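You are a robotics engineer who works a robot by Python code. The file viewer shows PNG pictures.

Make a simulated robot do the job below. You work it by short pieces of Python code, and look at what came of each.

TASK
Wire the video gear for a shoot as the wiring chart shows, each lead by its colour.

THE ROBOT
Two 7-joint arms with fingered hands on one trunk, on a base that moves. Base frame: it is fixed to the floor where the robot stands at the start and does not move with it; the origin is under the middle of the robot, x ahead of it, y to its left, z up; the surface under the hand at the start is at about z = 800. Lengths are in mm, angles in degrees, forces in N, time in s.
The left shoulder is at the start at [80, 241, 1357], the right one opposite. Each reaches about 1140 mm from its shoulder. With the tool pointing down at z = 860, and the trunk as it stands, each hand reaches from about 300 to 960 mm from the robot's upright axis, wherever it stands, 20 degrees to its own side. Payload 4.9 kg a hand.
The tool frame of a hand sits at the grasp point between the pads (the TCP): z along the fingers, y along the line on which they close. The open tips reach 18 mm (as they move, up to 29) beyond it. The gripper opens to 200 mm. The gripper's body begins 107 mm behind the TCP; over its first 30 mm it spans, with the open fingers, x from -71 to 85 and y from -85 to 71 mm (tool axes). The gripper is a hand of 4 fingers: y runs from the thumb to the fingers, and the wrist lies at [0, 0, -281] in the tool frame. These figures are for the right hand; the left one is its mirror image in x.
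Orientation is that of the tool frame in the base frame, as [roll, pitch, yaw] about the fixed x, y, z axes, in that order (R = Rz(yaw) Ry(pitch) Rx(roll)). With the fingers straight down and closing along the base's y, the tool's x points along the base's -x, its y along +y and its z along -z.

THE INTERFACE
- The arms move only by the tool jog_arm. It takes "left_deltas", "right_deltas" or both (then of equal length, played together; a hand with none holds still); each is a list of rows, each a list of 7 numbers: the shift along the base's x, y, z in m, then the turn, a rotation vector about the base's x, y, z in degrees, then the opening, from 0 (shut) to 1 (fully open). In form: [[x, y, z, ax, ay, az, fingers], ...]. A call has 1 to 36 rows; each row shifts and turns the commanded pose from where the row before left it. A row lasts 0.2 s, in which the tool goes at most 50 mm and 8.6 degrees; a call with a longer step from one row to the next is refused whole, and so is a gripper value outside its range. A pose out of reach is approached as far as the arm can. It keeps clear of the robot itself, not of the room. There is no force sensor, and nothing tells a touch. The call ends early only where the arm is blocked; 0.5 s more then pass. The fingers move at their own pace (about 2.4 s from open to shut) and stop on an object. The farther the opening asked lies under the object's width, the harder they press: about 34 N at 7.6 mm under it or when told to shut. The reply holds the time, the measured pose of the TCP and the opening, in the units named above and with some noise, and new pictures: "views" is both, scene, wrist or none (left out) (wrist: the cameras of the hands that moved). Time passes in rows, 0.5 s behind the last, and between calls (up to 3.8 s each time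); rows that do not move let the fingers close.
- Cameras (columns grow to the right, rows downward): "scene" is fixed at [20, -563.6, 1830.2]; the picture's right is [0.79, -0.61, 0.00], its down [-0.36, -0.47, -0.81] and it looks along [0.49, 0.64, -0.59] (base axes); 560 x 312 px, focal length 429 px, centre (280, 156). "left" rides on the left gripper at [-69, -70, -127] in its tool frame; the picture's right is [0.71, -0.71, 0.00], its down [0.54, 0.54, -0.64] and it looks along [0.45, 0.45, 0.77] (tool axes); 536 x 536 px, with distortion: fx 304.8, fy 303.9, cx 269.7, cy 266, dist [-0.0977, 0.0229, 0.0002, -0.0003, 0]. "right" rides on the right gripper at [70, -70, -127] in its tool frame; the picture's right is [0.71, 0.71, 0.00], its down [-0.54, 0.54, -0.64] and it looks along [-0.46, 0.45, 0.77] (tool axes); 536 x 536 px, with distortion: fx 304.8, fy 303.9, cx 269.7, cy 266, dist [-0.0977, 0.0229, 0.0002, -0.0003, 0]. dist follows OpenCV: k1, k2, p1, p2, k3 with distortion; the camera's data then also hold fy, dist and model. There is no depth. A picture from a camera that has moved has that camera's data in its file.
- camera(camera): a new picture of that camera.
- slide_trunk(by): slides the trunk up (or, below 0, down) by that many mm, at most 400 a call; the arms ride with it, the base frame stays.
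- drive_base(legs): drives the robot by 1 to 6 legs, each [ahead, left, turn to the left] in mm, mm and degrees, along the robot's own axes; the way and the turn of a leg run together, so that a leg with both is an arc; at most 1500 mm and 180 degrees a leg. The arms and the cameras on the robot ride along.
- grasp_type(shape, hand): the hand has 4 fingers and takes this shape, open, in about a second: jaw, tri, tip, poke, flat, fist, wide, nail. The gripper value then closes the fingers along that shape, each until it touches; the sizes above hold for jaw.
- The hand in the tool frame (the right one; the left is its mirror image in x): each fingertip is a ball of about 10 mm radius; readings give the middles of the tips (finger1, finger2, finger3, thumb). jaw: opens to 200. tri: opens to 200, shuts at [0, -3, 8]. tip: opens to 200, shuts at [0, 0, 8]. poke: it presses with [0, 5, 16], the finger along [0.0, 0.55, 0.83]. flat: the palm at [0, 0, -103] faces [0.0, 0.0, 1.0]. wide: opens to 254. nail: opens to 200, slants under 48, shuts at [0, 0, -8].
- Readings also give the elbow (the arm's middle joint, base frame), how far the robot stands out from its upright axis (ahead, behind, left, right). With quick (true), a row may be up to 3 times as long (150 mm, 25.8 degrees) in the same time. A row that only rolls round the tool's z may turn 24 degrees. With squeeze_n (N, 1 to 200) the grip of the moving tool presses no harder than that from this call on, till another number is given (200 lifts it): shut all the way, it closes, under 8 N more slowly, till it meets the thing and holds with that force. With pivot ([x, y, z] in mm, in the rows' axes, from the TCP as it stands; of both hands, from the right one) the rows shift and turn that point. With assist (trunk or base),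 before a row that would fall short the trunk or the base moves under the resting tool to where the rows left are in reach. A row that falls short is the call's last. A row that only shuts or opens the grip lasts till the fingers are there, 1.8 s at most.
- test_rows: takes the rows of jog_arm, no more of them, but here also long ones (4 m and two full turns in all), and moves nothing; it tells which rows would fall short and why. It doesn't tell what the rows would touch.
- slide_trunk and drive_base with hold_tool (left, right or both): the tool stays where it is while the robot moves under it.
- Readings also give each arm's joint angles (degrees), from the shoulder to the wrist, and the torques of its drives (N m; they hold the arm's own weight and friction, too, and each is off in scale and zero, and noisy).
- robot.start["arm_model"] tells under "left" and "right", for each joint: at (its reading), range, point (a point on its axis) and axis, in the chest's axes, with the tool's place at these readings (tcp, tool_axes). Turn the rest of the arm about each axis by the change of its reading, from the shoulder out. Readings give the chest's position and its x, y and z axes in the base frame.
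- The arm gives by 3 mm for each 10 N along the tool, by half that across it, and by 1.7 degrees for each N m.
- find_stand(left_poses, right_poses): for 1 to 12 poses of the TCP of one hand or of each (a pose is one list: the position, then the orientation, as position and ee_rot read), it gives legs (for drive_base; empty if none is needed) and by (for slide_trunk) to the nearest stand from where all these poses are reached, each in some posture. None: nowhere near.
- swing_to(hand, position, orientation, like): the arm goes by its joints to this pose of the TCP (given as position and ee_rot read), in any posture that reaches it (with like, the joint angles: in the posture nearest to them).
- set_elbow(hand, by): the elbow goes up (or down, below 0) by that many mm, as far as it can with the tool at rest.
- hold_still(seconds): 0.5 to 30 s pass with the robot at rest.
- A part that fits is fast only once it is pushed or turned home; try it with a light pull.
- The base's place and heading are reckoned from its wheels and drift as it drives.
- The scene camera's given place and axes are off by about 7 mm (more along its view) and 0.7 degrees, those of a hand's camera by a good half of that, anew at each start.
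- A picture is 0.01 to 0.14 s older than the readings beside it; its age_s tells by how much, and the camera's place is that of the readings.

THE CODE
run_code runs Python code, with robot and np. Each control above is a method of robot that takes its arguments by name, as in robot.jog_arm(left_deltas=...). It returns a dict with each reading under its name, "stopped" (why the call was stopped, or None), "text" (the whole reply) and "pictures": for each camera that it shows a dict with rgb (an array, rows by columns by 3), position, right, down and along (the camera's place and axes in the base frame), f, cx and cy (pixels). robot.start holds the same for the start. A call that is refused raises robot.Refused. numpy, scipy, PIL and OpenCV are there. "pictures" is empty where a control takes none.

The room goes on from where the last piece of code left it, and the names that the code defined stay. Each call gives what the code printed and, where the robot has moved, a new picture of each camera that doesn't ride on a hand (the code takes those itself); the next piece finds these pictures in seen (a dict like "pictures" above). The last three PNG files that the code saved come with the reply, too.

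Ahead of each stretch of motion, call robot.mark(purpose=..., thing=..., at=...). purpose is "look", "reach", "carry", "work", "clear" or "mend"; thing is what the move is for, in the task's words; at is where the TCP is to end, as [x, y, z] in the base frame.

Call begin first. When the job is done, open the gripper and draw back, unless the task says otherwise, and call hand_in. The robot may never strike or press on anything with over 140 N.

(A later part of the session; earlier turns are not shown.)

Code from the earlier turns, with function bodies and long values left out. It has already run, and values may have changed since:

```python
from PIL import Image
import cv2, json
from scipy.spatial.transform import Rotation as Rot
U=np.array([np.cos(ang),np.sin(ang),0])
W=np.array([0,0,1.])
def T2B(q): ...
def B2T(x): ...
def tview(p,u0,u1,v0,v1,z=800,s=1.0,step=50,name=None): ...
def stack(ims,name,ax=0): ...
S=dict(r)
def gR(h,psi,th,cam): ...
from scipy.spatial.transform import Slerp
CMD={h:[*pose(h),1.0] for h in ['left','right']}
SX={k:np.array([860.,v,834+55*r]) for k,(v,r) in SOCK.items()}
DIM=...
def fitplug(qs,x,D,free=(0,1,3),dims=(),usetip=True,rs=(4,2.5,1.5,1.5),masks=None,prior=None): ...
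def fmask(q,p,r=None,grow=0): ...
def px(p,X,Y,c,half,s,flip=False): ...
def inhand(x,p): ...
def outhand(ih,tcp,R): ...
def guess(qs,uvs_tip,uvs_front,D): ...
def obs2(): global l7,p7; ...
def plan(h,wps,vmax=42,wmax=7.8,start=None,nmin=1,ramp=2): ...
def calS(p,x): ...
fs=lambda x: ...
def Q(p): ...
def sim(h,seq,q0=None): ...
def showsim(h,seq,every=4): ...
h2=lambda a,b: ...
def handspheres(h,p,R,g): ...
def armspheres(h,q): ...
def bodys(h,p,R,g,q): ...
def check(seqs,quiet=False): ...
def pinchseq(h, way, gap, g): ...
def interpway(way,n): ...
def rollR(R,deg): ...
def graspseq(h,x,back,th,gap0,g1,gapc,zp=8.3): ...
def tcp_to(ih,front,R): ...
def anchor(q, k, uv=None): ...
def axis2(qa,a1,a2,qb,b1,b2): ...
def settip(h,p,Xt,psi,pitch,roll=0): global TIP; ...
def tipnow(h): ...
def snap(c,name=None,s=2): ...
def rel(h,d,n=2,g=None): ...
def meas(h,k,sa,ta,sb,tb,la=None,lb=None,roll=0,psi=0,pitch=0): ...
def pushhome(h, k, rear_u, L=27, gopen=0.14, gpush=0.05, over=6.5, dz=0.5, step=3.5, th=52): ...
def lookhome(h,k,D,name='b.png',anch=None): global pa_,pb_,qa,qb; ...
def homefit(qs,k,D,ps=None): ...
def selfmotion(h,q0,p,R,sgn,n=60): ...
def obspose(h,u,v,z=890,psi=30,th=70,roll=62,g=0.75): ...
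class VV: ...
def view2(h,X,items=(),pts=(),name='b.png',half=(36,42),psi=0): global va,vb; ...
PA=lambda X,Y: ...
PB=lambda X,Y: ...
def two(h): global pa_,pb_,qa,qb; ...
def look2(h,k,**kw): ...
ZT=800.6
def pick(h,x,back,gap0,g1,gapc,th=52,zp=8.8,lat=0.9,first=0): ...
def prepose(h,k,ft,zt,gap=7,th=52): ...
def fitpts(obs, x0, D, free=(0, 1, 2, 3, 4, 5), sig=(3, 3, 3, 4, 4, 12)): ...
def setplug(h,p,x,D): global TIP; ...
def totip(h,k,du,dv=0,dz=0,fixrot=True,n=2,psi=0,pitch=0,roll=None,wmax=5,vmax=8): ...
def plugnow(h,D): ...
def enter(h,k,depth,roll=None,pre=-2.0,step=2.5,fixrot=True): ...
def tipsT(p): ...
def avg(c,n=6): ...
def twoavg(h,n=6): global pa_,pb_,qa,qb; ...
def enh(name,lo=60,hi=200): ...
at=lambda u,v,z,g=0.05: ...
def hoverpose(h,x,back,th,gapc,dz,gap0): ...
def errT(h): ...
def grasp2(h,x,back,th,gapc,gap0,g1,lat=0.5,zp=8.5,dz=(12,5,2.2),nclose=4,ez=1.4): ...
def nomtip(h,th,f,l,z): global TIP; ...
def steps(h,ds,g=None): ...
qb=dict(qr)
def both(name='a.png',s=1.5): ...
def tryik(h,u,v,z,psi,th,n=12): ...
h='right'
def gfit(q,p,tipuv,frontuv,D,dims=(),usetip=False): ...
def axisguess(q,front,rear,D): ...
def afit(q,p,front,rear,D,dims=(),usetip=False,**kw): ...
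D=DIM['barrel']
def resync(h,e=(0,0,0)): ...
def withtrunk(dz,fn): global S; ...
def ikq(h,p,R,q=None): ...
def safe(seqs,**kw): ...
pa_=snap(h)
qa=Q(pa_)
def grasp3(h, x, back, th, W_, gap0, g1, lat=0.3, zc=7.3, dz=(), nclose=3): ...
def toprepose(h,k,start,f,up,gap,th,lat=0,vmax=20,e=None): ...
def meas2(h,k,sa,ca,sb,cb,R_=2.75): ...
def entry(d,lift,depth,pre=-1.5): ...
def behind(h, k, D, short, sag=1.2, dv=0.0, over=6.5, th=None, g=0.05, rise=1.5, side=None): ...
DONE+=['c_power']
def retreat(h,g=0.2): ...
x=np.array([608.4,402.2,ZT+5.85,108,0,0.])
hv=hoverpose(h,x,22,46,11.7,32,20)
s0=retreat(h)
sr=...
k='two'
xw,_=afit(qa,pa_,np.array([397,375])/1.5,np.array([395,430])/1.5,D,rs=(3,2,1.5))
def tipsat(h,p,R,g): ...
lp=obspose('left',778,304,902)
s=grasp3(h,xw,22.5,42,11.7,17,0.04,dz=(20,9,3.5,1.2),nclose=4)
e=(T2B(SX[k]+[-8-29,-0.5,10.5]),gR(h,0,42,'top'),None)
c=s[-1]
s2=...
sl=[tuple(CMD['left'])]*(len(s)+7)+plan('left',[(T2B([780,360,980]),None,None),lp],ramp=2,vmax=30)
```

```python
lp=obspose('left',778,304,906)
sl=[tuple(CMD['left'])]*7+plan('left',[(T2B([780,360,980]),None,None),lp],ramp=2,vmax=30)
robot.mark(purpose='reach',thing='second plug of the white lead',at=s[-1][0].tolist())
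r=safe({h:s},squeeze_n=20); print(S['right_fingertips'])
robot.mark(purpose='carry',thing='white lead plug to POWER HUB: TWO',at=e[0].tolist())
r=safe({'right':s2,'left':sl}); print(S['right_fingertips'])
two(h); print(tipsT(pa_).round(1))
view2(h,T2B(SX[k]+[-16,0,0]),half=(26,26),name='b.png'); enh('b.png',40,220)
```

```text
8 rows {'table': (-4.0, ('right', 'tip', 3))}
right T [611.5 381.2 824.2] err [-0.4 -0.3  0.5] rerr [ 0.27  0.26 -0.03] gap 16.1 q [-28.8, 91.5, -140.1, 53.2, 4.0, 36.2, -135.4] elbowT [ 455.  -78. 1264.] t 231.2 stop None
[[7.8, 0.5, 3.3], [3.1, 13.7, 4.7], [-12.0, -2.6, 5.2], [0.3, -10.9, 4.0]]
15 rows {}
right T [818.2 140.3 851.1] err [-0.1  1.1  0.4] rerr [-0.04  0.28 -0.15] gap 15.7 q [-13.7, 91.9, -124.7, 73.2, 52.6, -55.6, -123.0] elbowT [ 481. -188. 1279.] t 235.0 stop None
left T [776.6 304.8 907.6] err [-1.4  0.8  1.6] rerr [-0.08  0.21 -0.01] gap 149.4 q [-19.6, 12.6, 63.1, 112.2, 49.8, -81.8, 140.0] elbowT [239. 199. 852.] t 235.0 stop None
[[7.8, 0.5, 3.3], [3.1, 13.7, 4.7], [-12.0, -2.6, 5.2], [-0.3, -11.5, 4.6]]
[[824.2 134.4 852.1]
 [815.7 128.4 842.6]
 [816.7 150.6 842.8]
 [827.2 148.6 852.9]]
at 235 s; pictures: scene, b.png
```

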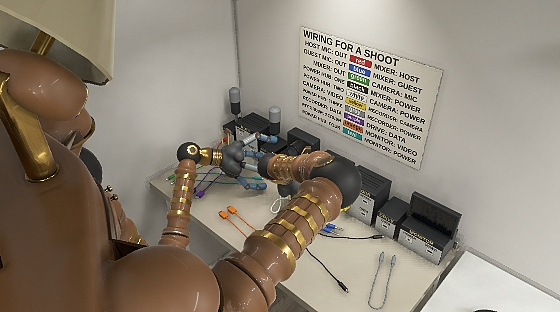

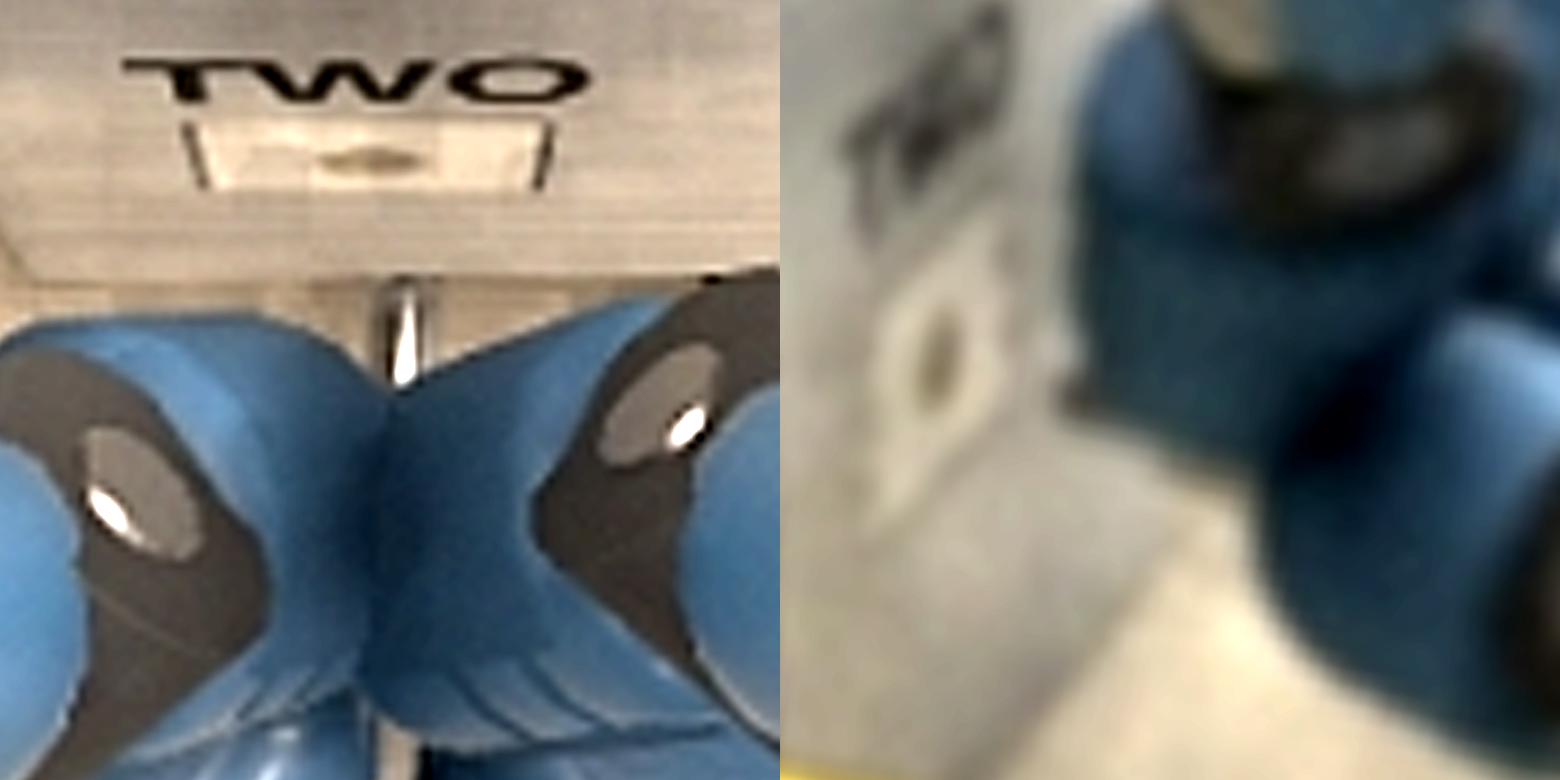

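```python
d=meas2(h,k,(369,159),(402,314),(940,363),(1097,388))
def entry(h,d,lift,depth,pre=-1.5):
    sg=-1 if h=='right' else 1
    o=np.array([0,-d[1],-d[2]]); a=lambda u,z=0,v=0:o+[u-d[0],v*sg,z]
    return steps(h,[a((d[0]+pre)/2)*[1,.8,.8],a(pre,0,0.3),a(1,0,0.4),a(3.5,0,0.5)]+[a(3.5+(depth-3.5)*i/3,lift*min(i/2.3,1),0.5+0.5*i) for i in(1,2,3)])
s=entry(h,d,5,11)
robot.mark(purpose='work',thing='white lead plug into POWER HUB: TWO',at=s[-1][0].tolist())
def afterlook(h,k,D,half=(30,30)):
    print(S[h+'_fingertips']); two(h); print(tipsT(pa_).round(1).tolist())
    view2(h,T2B(SX[k]+[-18,0,0]),items=[(np.r_[SX[k],0,0,0],D)],half=half)
r=safe({h:s}); afterlook(h,k,D)
```

```text
anchor two [ 2.43 -0.19] 1.0
anchor two [0.71 0.41] 1.0
tip-socket [-7.77 -2.21 -1.06] [array([0., 0.]), array([ 0., -0.])] tip-tcp [ 29.4  -2.8 -11.9]
7 rows {'dev': (-4.8, ('right', 'hub', 'tip', 6))}
right T [833.1 141.1 858.1] err [-4.   1.7  1.3] rerr [-0.04  0.62  0.01] gap 15.7 q [-14.1, 91.6, -124.0, 70.1, 54.5, -54.4, -126.4] elbowT [ 484. -183. 1276.] t 237.2 stop None
[[7.8, 0.5, 3.3], [3.1, 13.7, 4.7], [-12.0, -2.6, 5.2], [-0.3, -11.5, 4.6]]
[[839.1, 135.2, 859.0], [830.6, 129.2, 849.6], [831.5, 151.4, 849.8], [842.0, 149.4, 859.9]]
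at 237 s; pictures: scene, b.png
```

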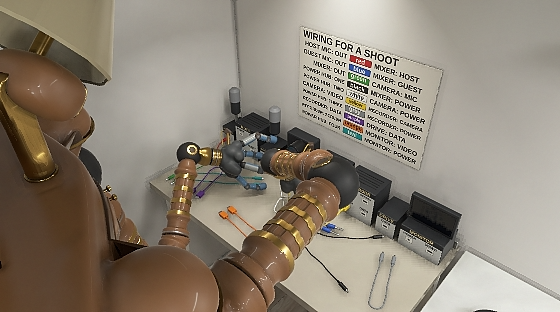

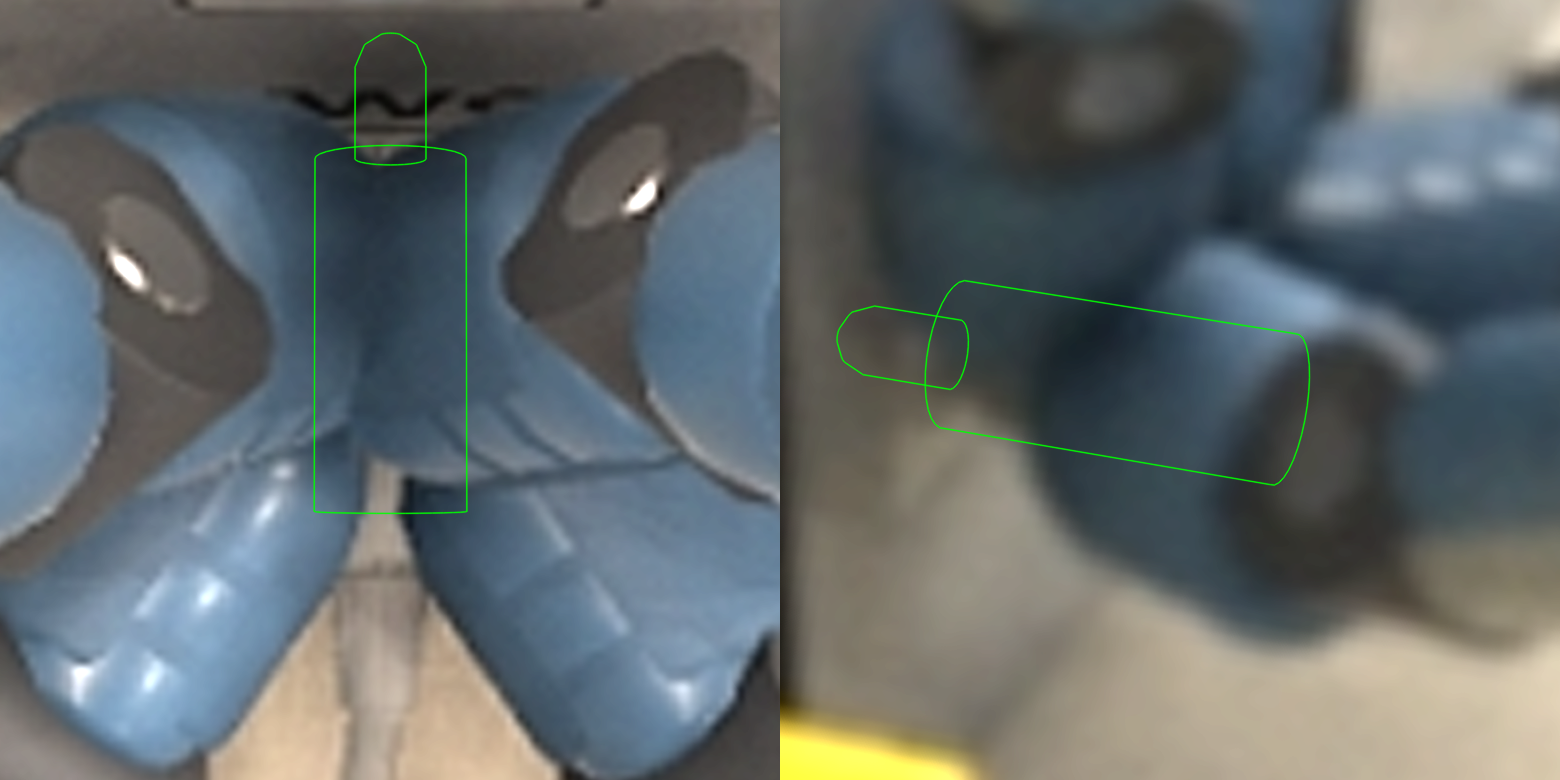

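```python
s=steps(h,[(0.3,-0.4,-1.7),(1.5,-0.8,-3.2),(3.5,-1.0,-3.6),(4,-1.0,-3.6)])
r=safe({h:s}); 
pa_=snap(h); qa=Q(pa_); im1=VV(qa,T2B(SX[k]+[-18,0,0]),30,up=U).img([(np.r_[SX[k],0,0,0],D)],()); Image.fromarray(im1).save('a.png')
def letgo(h):
    sg=1 if h=='right' else -1
    return steps(h,[(-4.5,1.3*sg,1.5),(-7,2*sg,4),(-12,2*sg,6)])+steps(h,[(-21,2*sg,6),(-24,2*sg,4)],g=0.12)
r=safe({h:letgo(h)},squeeze_n=2); afterlook(h,k,D)
```

```text
4 rows {'dev': (-8.8, ('right', 'hub', 'tip', 3))}
right T [834.9 140.5 853.4] err [-6.2  2.2  0.2] rerr [-0.04  0.62  0.01] gap 15.7 q [-14.2, 91.1, -124.0, 69.3, 54.5, -54.0, -126.8] elbowT [ 481. -185. 1272.] t 240.4 stop None
5 rows {'dev': (-4.3, ('right', 'hub', 'tip', 0))}
right T [816.4 140.  857.8] err [-0.7 -0.4  0.6] rerr [-0.09  0.02 -0.06] gap 22.8 q [-13.3, 92.1, -123.8, 73.8, 52.4, -56.4, -123.3] elbowT [ 483. -189. 1279.] t 242.8 stop None
[[21.1, -0.2, 8.6], [0.0, 22.1, 8.8], [-22.2, 0.1, 8.5], [0.8, -20.9, 8.4]]
[[833.4, 125.2, 861.5], [810.7, 124.3, 840.8], [810.4, 155.6, 840.9], [833.5, 154.2, 861.8]]
at 243 s; pictures: scene, a.png, b.png
```

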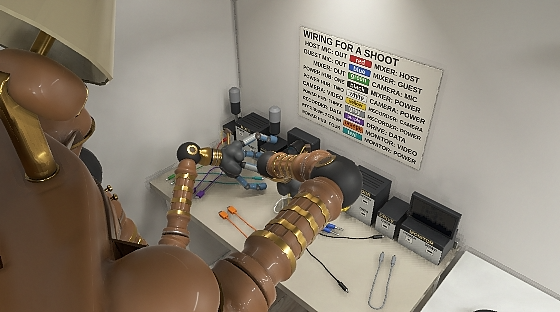

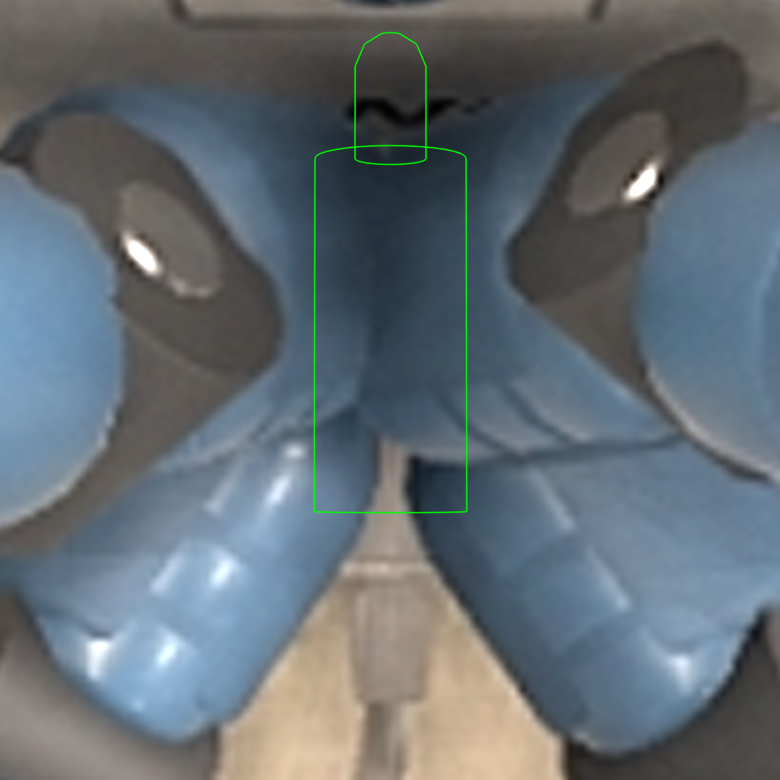

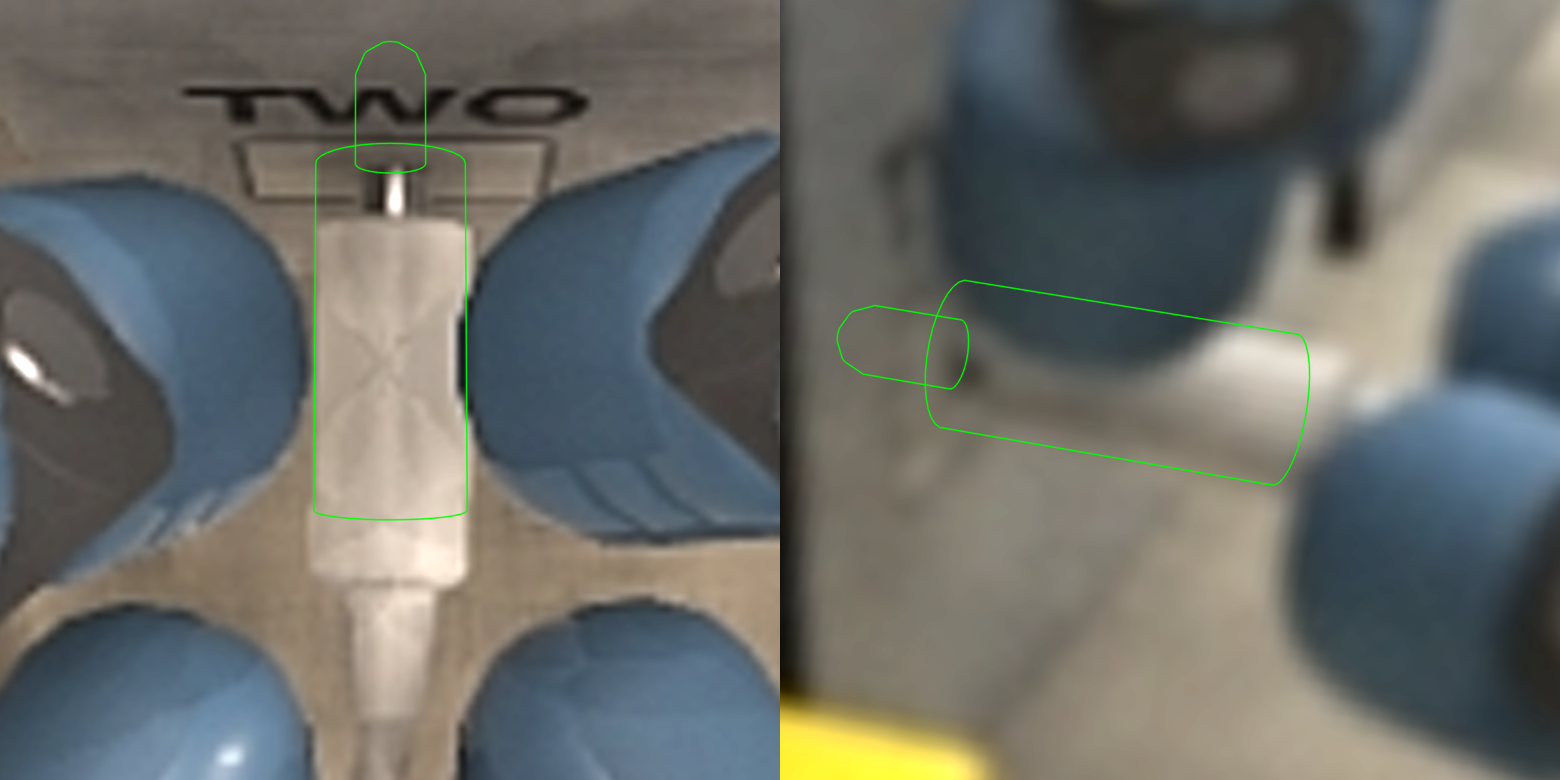

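```python
s=behind(h,k,D,5.2,sag=0.7,dv=0.0,over=9.5,rise=2.8)
r=safe({h:s},squeeze_n=200); afterlook(h,k,D)
```

```text
8 rows {'dev': (-2.2, ('right', 'hub', 'tip', 7))}
right T [831.5 140.2 856. ] err [-2.5  1.9  1.2] rerr [ 0.07  0.47 -0.1 ] gap 9.2 q [-13.6, 91.2, -123.4, 70.7, 53.4, -54.9, -126.0] elbowT [ 482. -188. 1270.] t 245.0 stop None
[[15.0, 1.1, 8.1], [0.9, 15.7, 9.5], [-16.1, -3.1, 9.3], [-1.0, -13.9, 8.4]]
[[844.2, 128.8, 856.4], [829.9, 128.5, 841.9], [830.8, 153.8, 843.0], [843.9, 150.7, 855.8]]
at 245 s; pictures: scene, b.png
```

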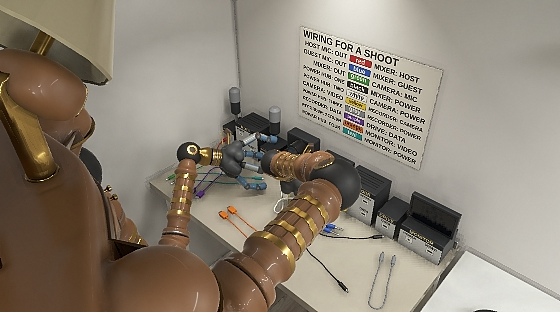

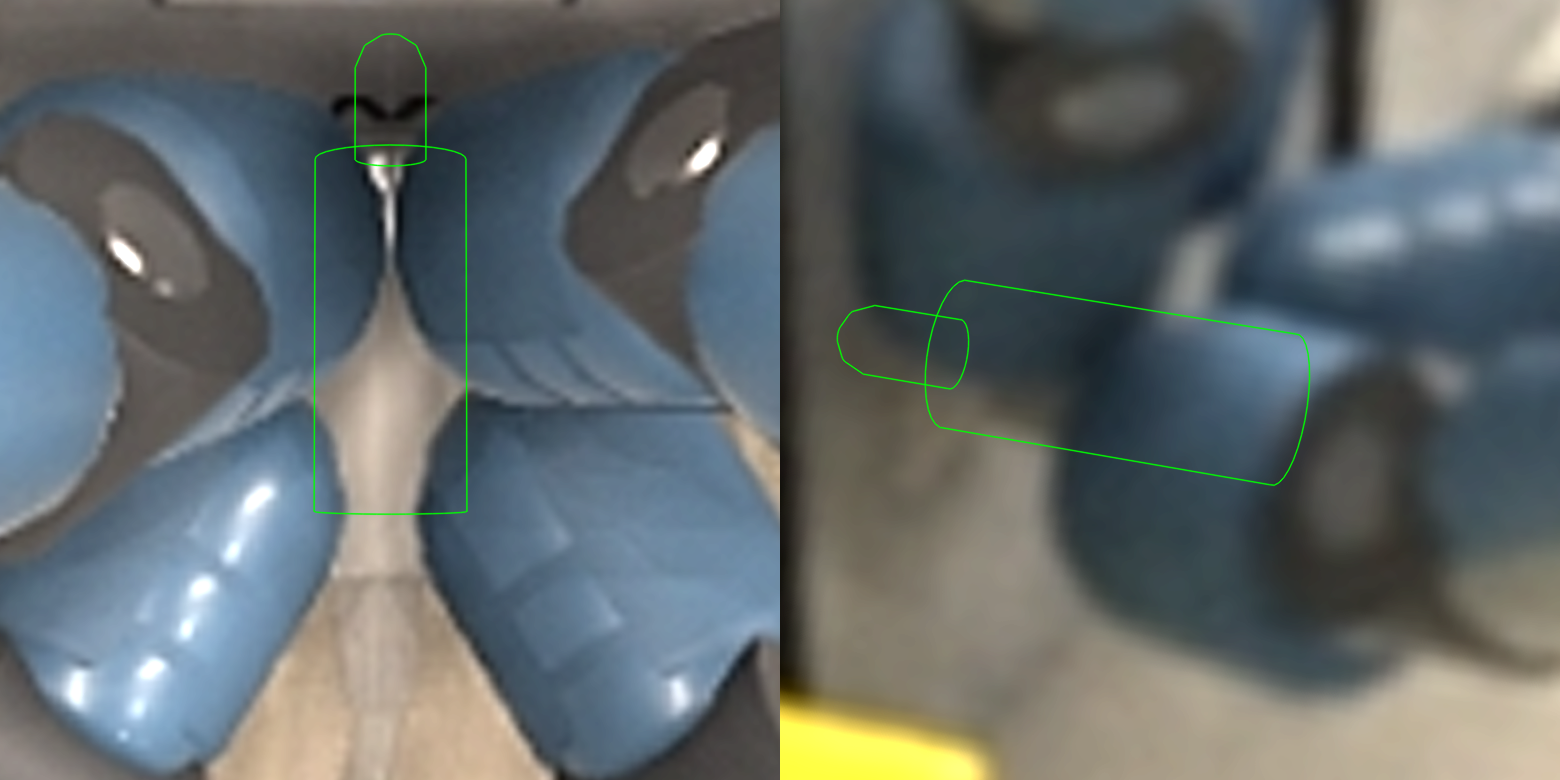

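```python
def rearpose(h,P_,th,g,e):
    s_=(10+100*g)/2**.5; t=np.radians(th)
    return (T2B(np.array(P_,float)-[8*np.sin(t)-s_*np.cos(t),0,-8*np.cos(t)-s_*np.sin(t)]-e),gR(h,0,th,'top'),g)
e0=np.array([-0.5,0,0.6])
ut=SX[k][0]-5.2-D['L']
s=steps(h,[(-4,1,0),(-11,1.5,0.5)],g=0.10)+[rearpose(h,[ut-9,SX[k][1],841],49,0.11,e0),rearpose(h,[ut-15,SX[k][1],840.5],56,0.11,e0)]
robot.mark(purpose='mend',thing='white lead plug in POWER HUB: TWO',at=s[-1][0].tolist())
r=safe({h:s}); afterlook(h,k,D); view2(h,T2B(SX[k]+[-10,0,0]),half=(18,22),name='a.png',pts=[T2B(SX[k])]); enh('a.png',30,200)
```

```text
4 rows {'dev': (-0.8, ('right', 'hub', 'tip', 0))}
right T [808.7 139.7 858.2] err [-1.3  0.   1.5] rerr [-0.08 -0.09 -0.09] gap 22.9 q [-13.2, 88.6, -125.5, 79.6, 30.7, -65.3, -108.0] elbowT [ 483. -192. 1252.] t 246.3 stop None
[[20.6, -0.6, 8.1], [0.6, 20.9, 7.7], [-20.0, 2.1, 7.6], [0.5, -21.8, 8.6]]
[[823.7, 125.5, 866.1], [807.0, 124.5, 842.0], [806.3, 152.3, 841.0], [824.6, 154.7, 866.5]]
at 246 s; pictures: scene, b.png, a.png
```

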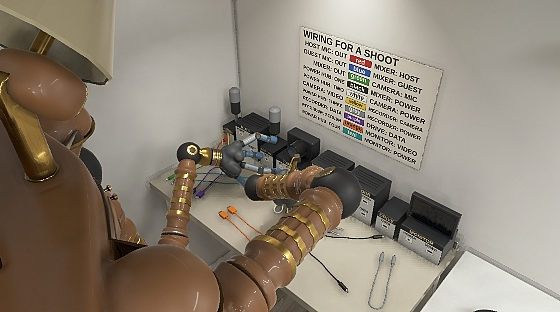

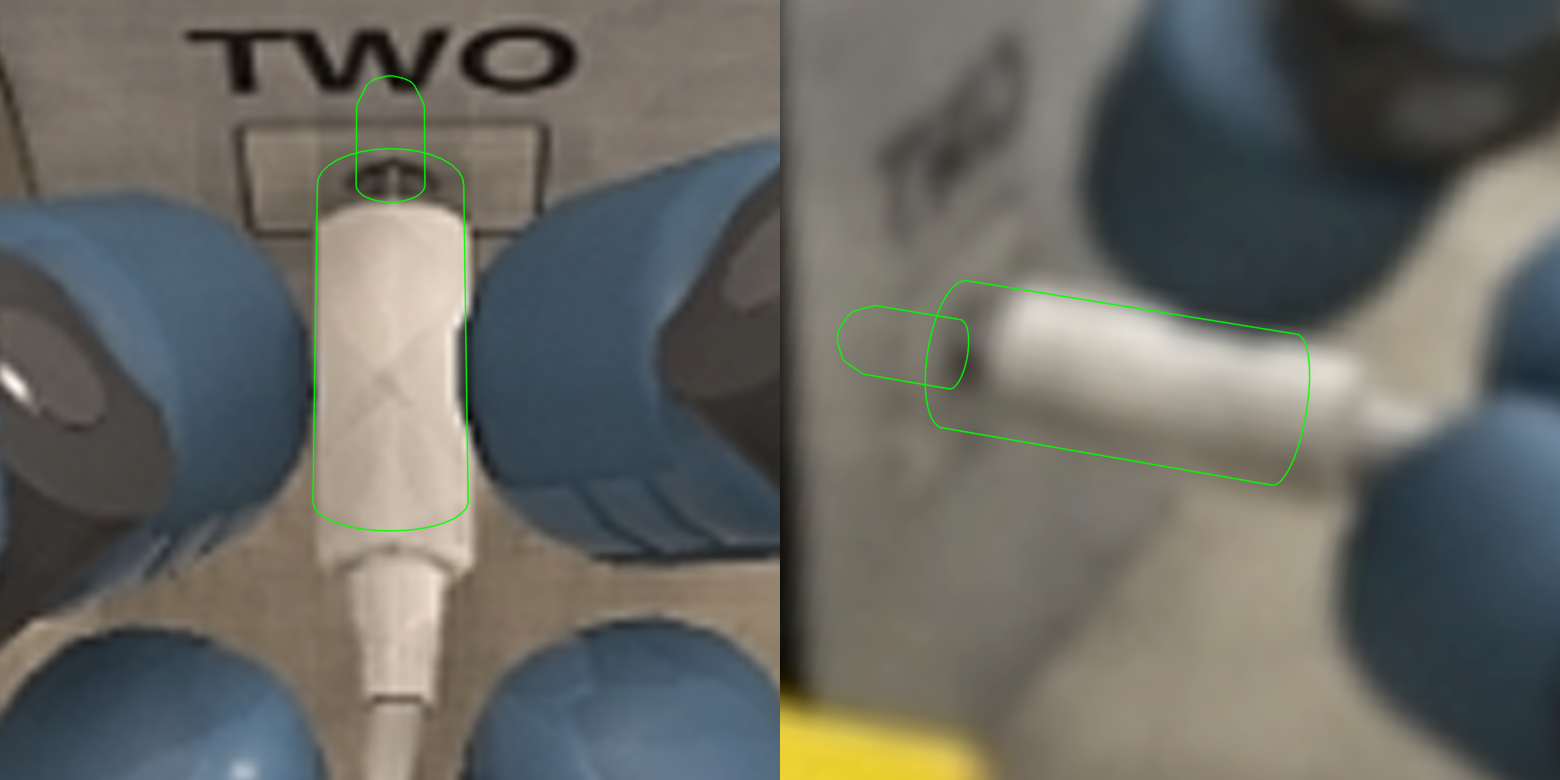

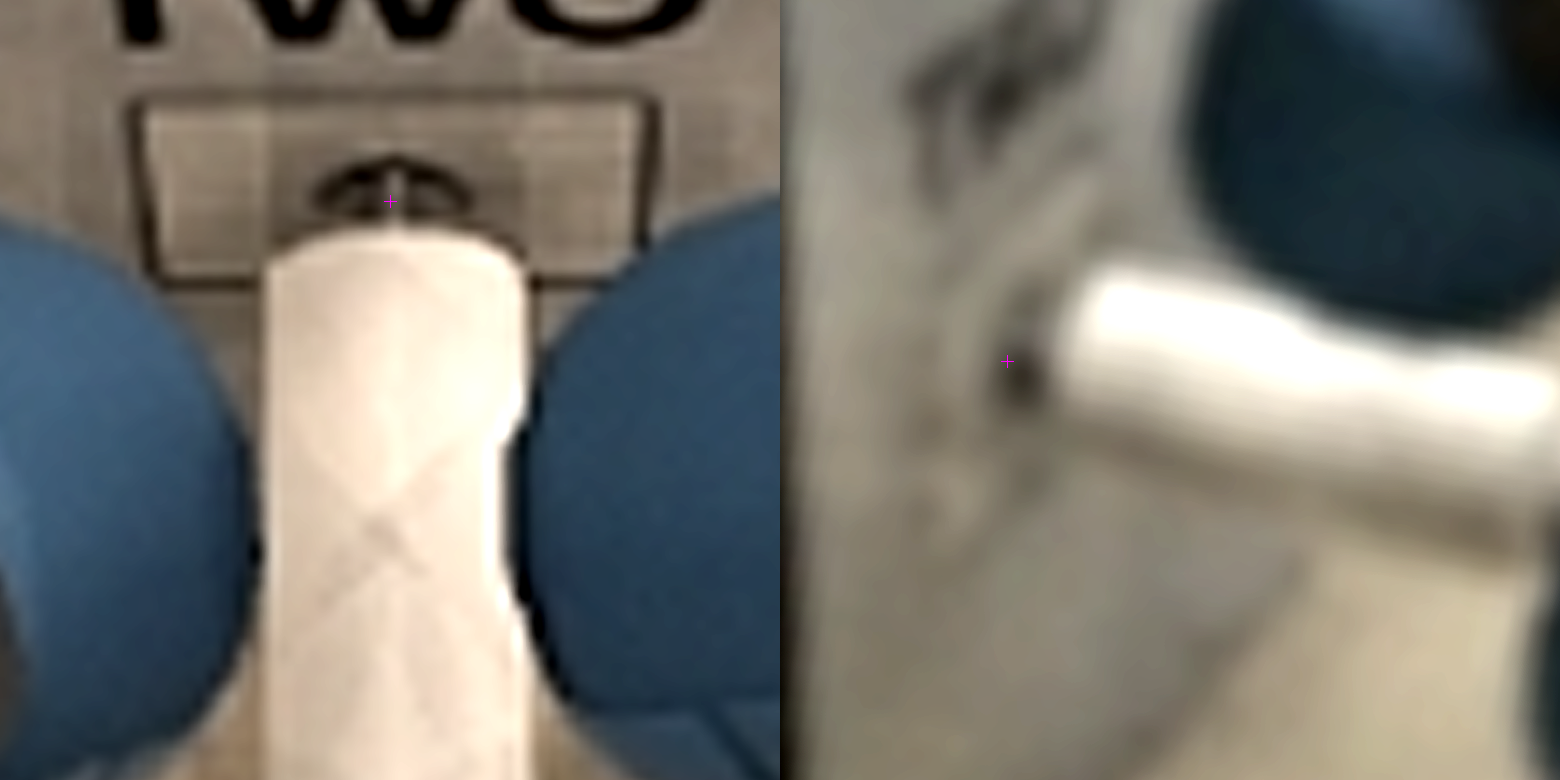

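```python
s=behind(h,k,D,4.7,sag=0.7,dv=-0.2,over=8,rise=1.5,g=0.025)
s=s[:2]+[s[1]]+s[2:]
robot.mark(purpose='work',thing='white lead plug into POWER HUB: TWO',at=s[-1][0].tolist())
r=safe({h:s}); afterlook(h,k,D); print(S['right_joint torques'])
```

```text
8 rows {'dev': (5.3, ('right', 'hub', 'tip', 7))}
right T [821.2 140.1 851.3] err [-6.9  2.4 -0. ] rerr [0.07 0.46 0.12] gap 6.9 q [-13.4, 87.7, -125.4, 76.6, 31.0, -63.0, -109.5] elbowT [ 481. -189. 1245.] t 248.3 stop None
[[8.0, 0.7, 6.4], [0.9, 13.0, 7.3], [-12.0, -1.9, 8.7], [-0.5, -7.3, 5.9]]
[[829.4, 133.9, 851.9], [822.4, 130.3, 840.1], [824.3, 149.9, 840.5], [828.8, 145.6, 851.9]]
[10.76, 48.67, 12.82, -12.6, -3.65, -1.92, -0.1]
at 248 s; pictures: scene, b.png
```

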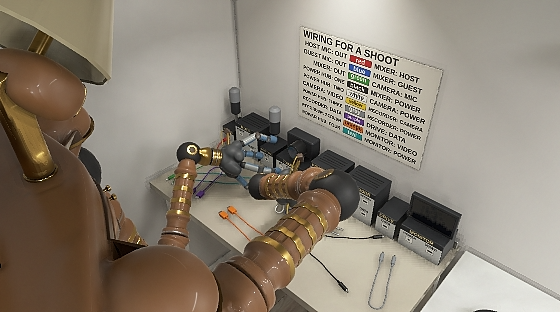

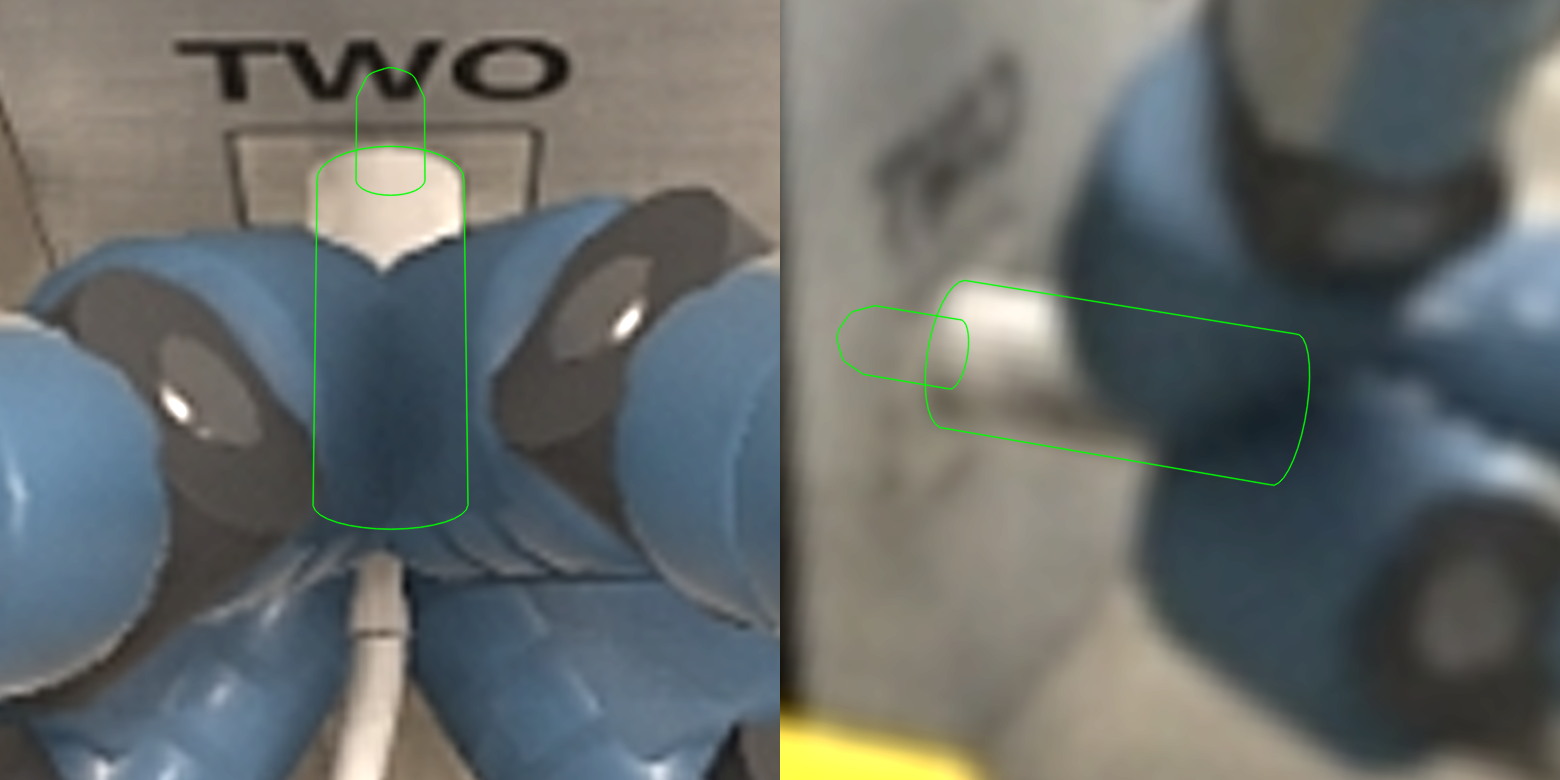

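```python
DONE+=['two']
def retreat(h,g=0.2):
    sg=1 if h=='right' else -1
    return steps(h,[(-6,1.5*sg,0),(-12,2*sg,1)],g=0.12)+steps(h,[(-22,2*sg,8),(-30,2*sg,24)],g=g)
s0=retreat('right')
rp=obspose('right',770,-190,950); 
sr=s0+plan('right',[(T2B([775,100,925]),None,0.4),rp],start=s0[-1],ramp=2)
xb=np.array([741,-22,ZT+6.8,-60,0,0.])
hv=hoverpose('left',xb,21.5,50,13.6,70,24)
sl=[tuple(CMD['left'])]*5+plan('left',[(T2B([765,250,935]),Slerp([0,1],Rot.from_matrix([CMD['left'][1],hv[1]]))(0.3).as_matrix(),0.4),hv],ramp=2)
print(len(sr),len(sl)); check({'right':sr,'left':sl})
```

```text
14 17
check 17 rows ikerr 0.3 {'wall': (182.0, ('left', 'wrist', 4)), 'back': (147.5, ('right', 'tip', 0)), 'table': (16.3, ('left', 'tip', 4)), 'dev': (7.5, ('right', 'hub', 'tip', 0)), 'arms': (24.7, ('tip', 'prox', 2))} {'right': [51.0, 79.0, -114.0, 109.0, -10.0, -22.0, -74.0], 'left': [-25.0, 17.0, 35.0, 112.0, 33.0, -97.0, 87.0]}
at 248 s; pictures: none, as the robot has not moved
```

```python
robot.mark(purpose='reach',thing='blue lead plug',at=hv[0].tolist())
r=safe({'right':sr,'left':sl})
h='left'; two(h); both()
ps_=snap('scene'); Image.fromarray(cv2.resize(ps_['rgb'][120:300,140:470],None,fx=4.5,fy=4.5,interpolation=cv2.INTER_CUBIC)).save('s.png')
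```

```text
17 rows {'dev': (7.5, ('right', 'hub', 'tip', 0)), 'arms': (24.7, ('tip', 'prox', 2))}
right T [ 768.9 -191.9  949.1] err [-1.1 -1.9 -0.9] rerr [ 0.19 -0.06 -0.37] gap 145.6 q [52.0, 78.3, -113.0, 110.9, -8.6, -23.7, -76.5] elbowT [ 277. -617. 1179.] t 252.8 stop None
left T [731.7  -6.4 895.1] err [-0.9  1.  -2. ] rerr [ 0.19 -0.01  0.05] gap 40.6 q [-25.4, 16.6, 35.4, 113.4, 33.1, -97.5, 86.9] elbowT [264. 151. 867.] t 252.8 stop None
at 253 s; pictures: scene, a.png, s.png
```

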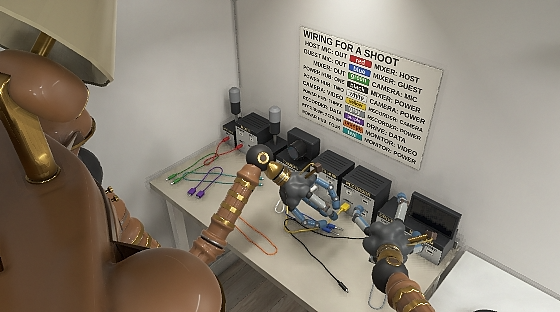

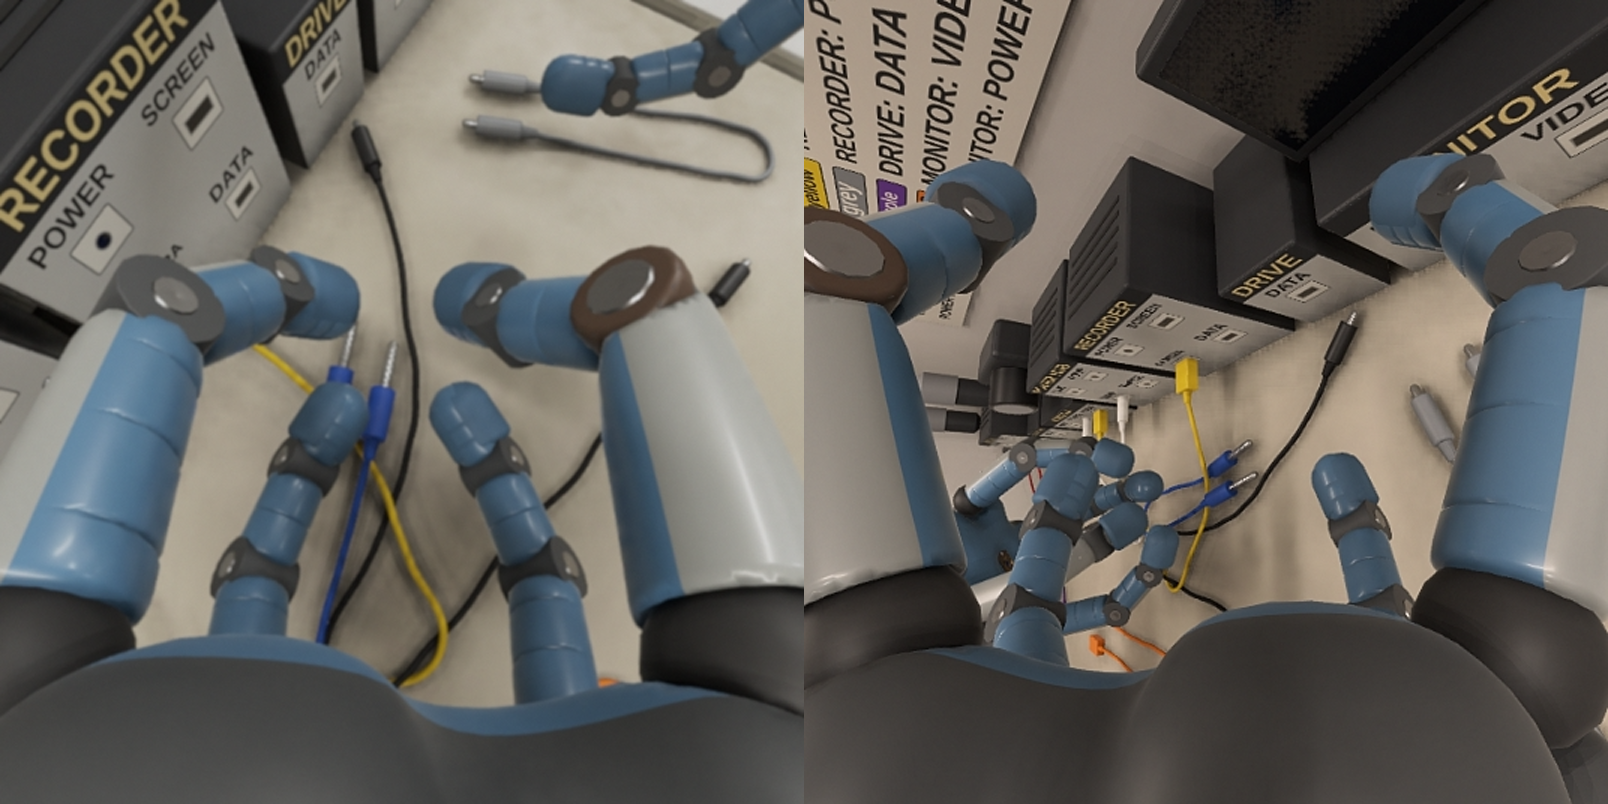

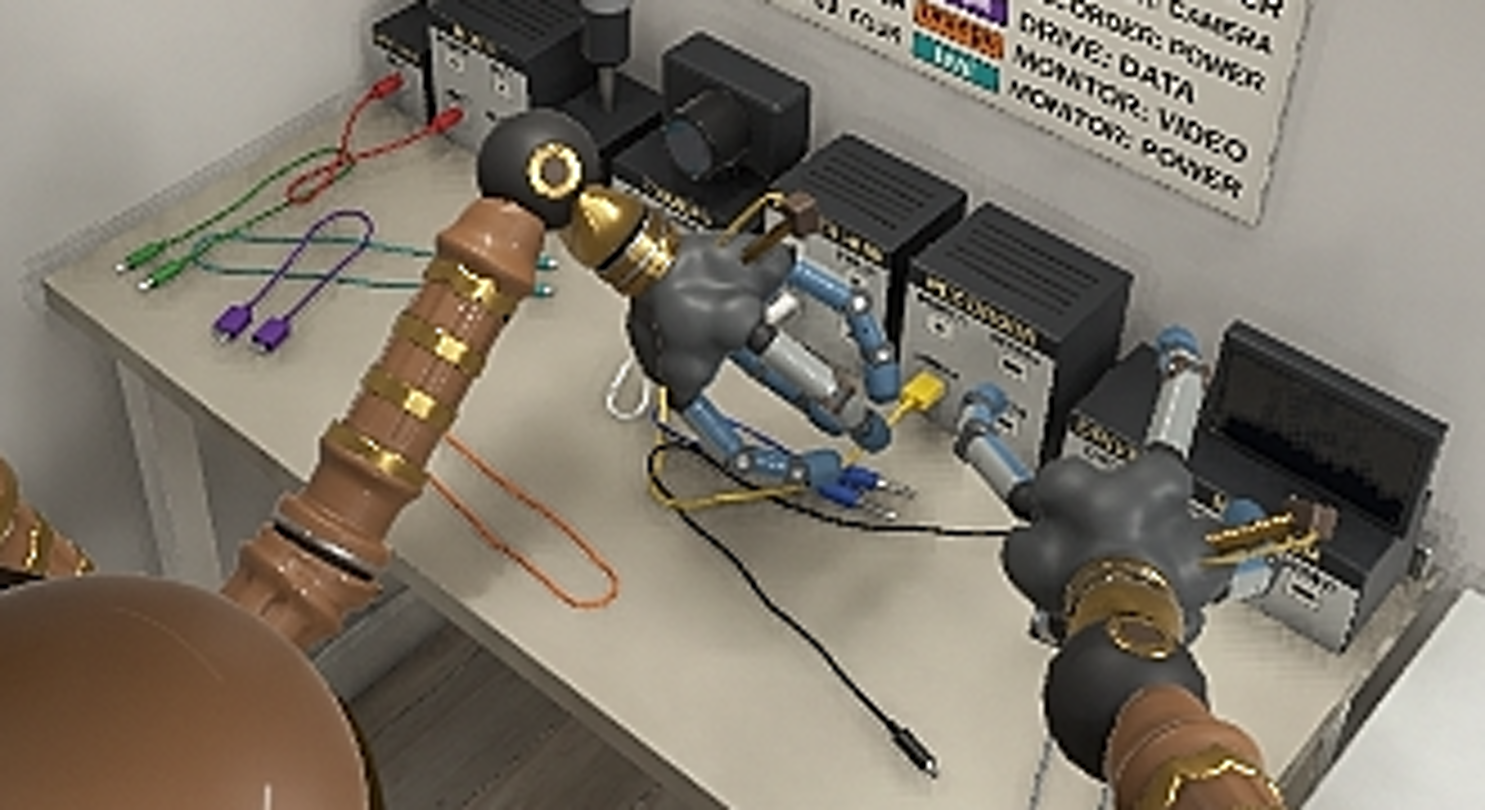

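```python
D=DIM['jack']
xb2,_=afit(qa,pa_,np.array([381,388])/1.5,np.array([375,440])/1.5,D,rs=(3,2,1.5))
xb1=axisguess(qb,np.array([1232-804,457])/1.5,np.array([1213-804,468])/1.5,D); print(xb1.round(1))
xb1,_,e=fitplug([qb],xb1,D,free=(0,1,3),usetip=False); print(xb1.round(1),e)
xx,_,e=fitplug([qa,qb],xb2,D,free=(0,1,2,3,4),usetip=False,masks=[fmask(qa,pa_),None]); print(xx.round(1),e)
stack([tview(qa,620,840,-100,140,z=805,s=3.4,step=20),tview(qb,620,840,-100,140,z=805,s=3.4,step=20)],'a.png',1)
view2(h,T2B(xb2[:3]),items=[(xb2,D),(xb1,D)],half=(50,55),psi=xb2[3])
```

```text
[745.6 -13.1 807.4 -72.1   0.    0. ] {} 0.22
[770.2 -17.4 807.4 -77.9   0.    0. ]
[770.7 -15.2 807.4 -72.4   0.    0. ] 0.12253337154160569
[745.6 -12.7 805.6 -71.4 -10.    0. ] 0.15676222014586222
at 253 s; pictures: a.png, b.png
```

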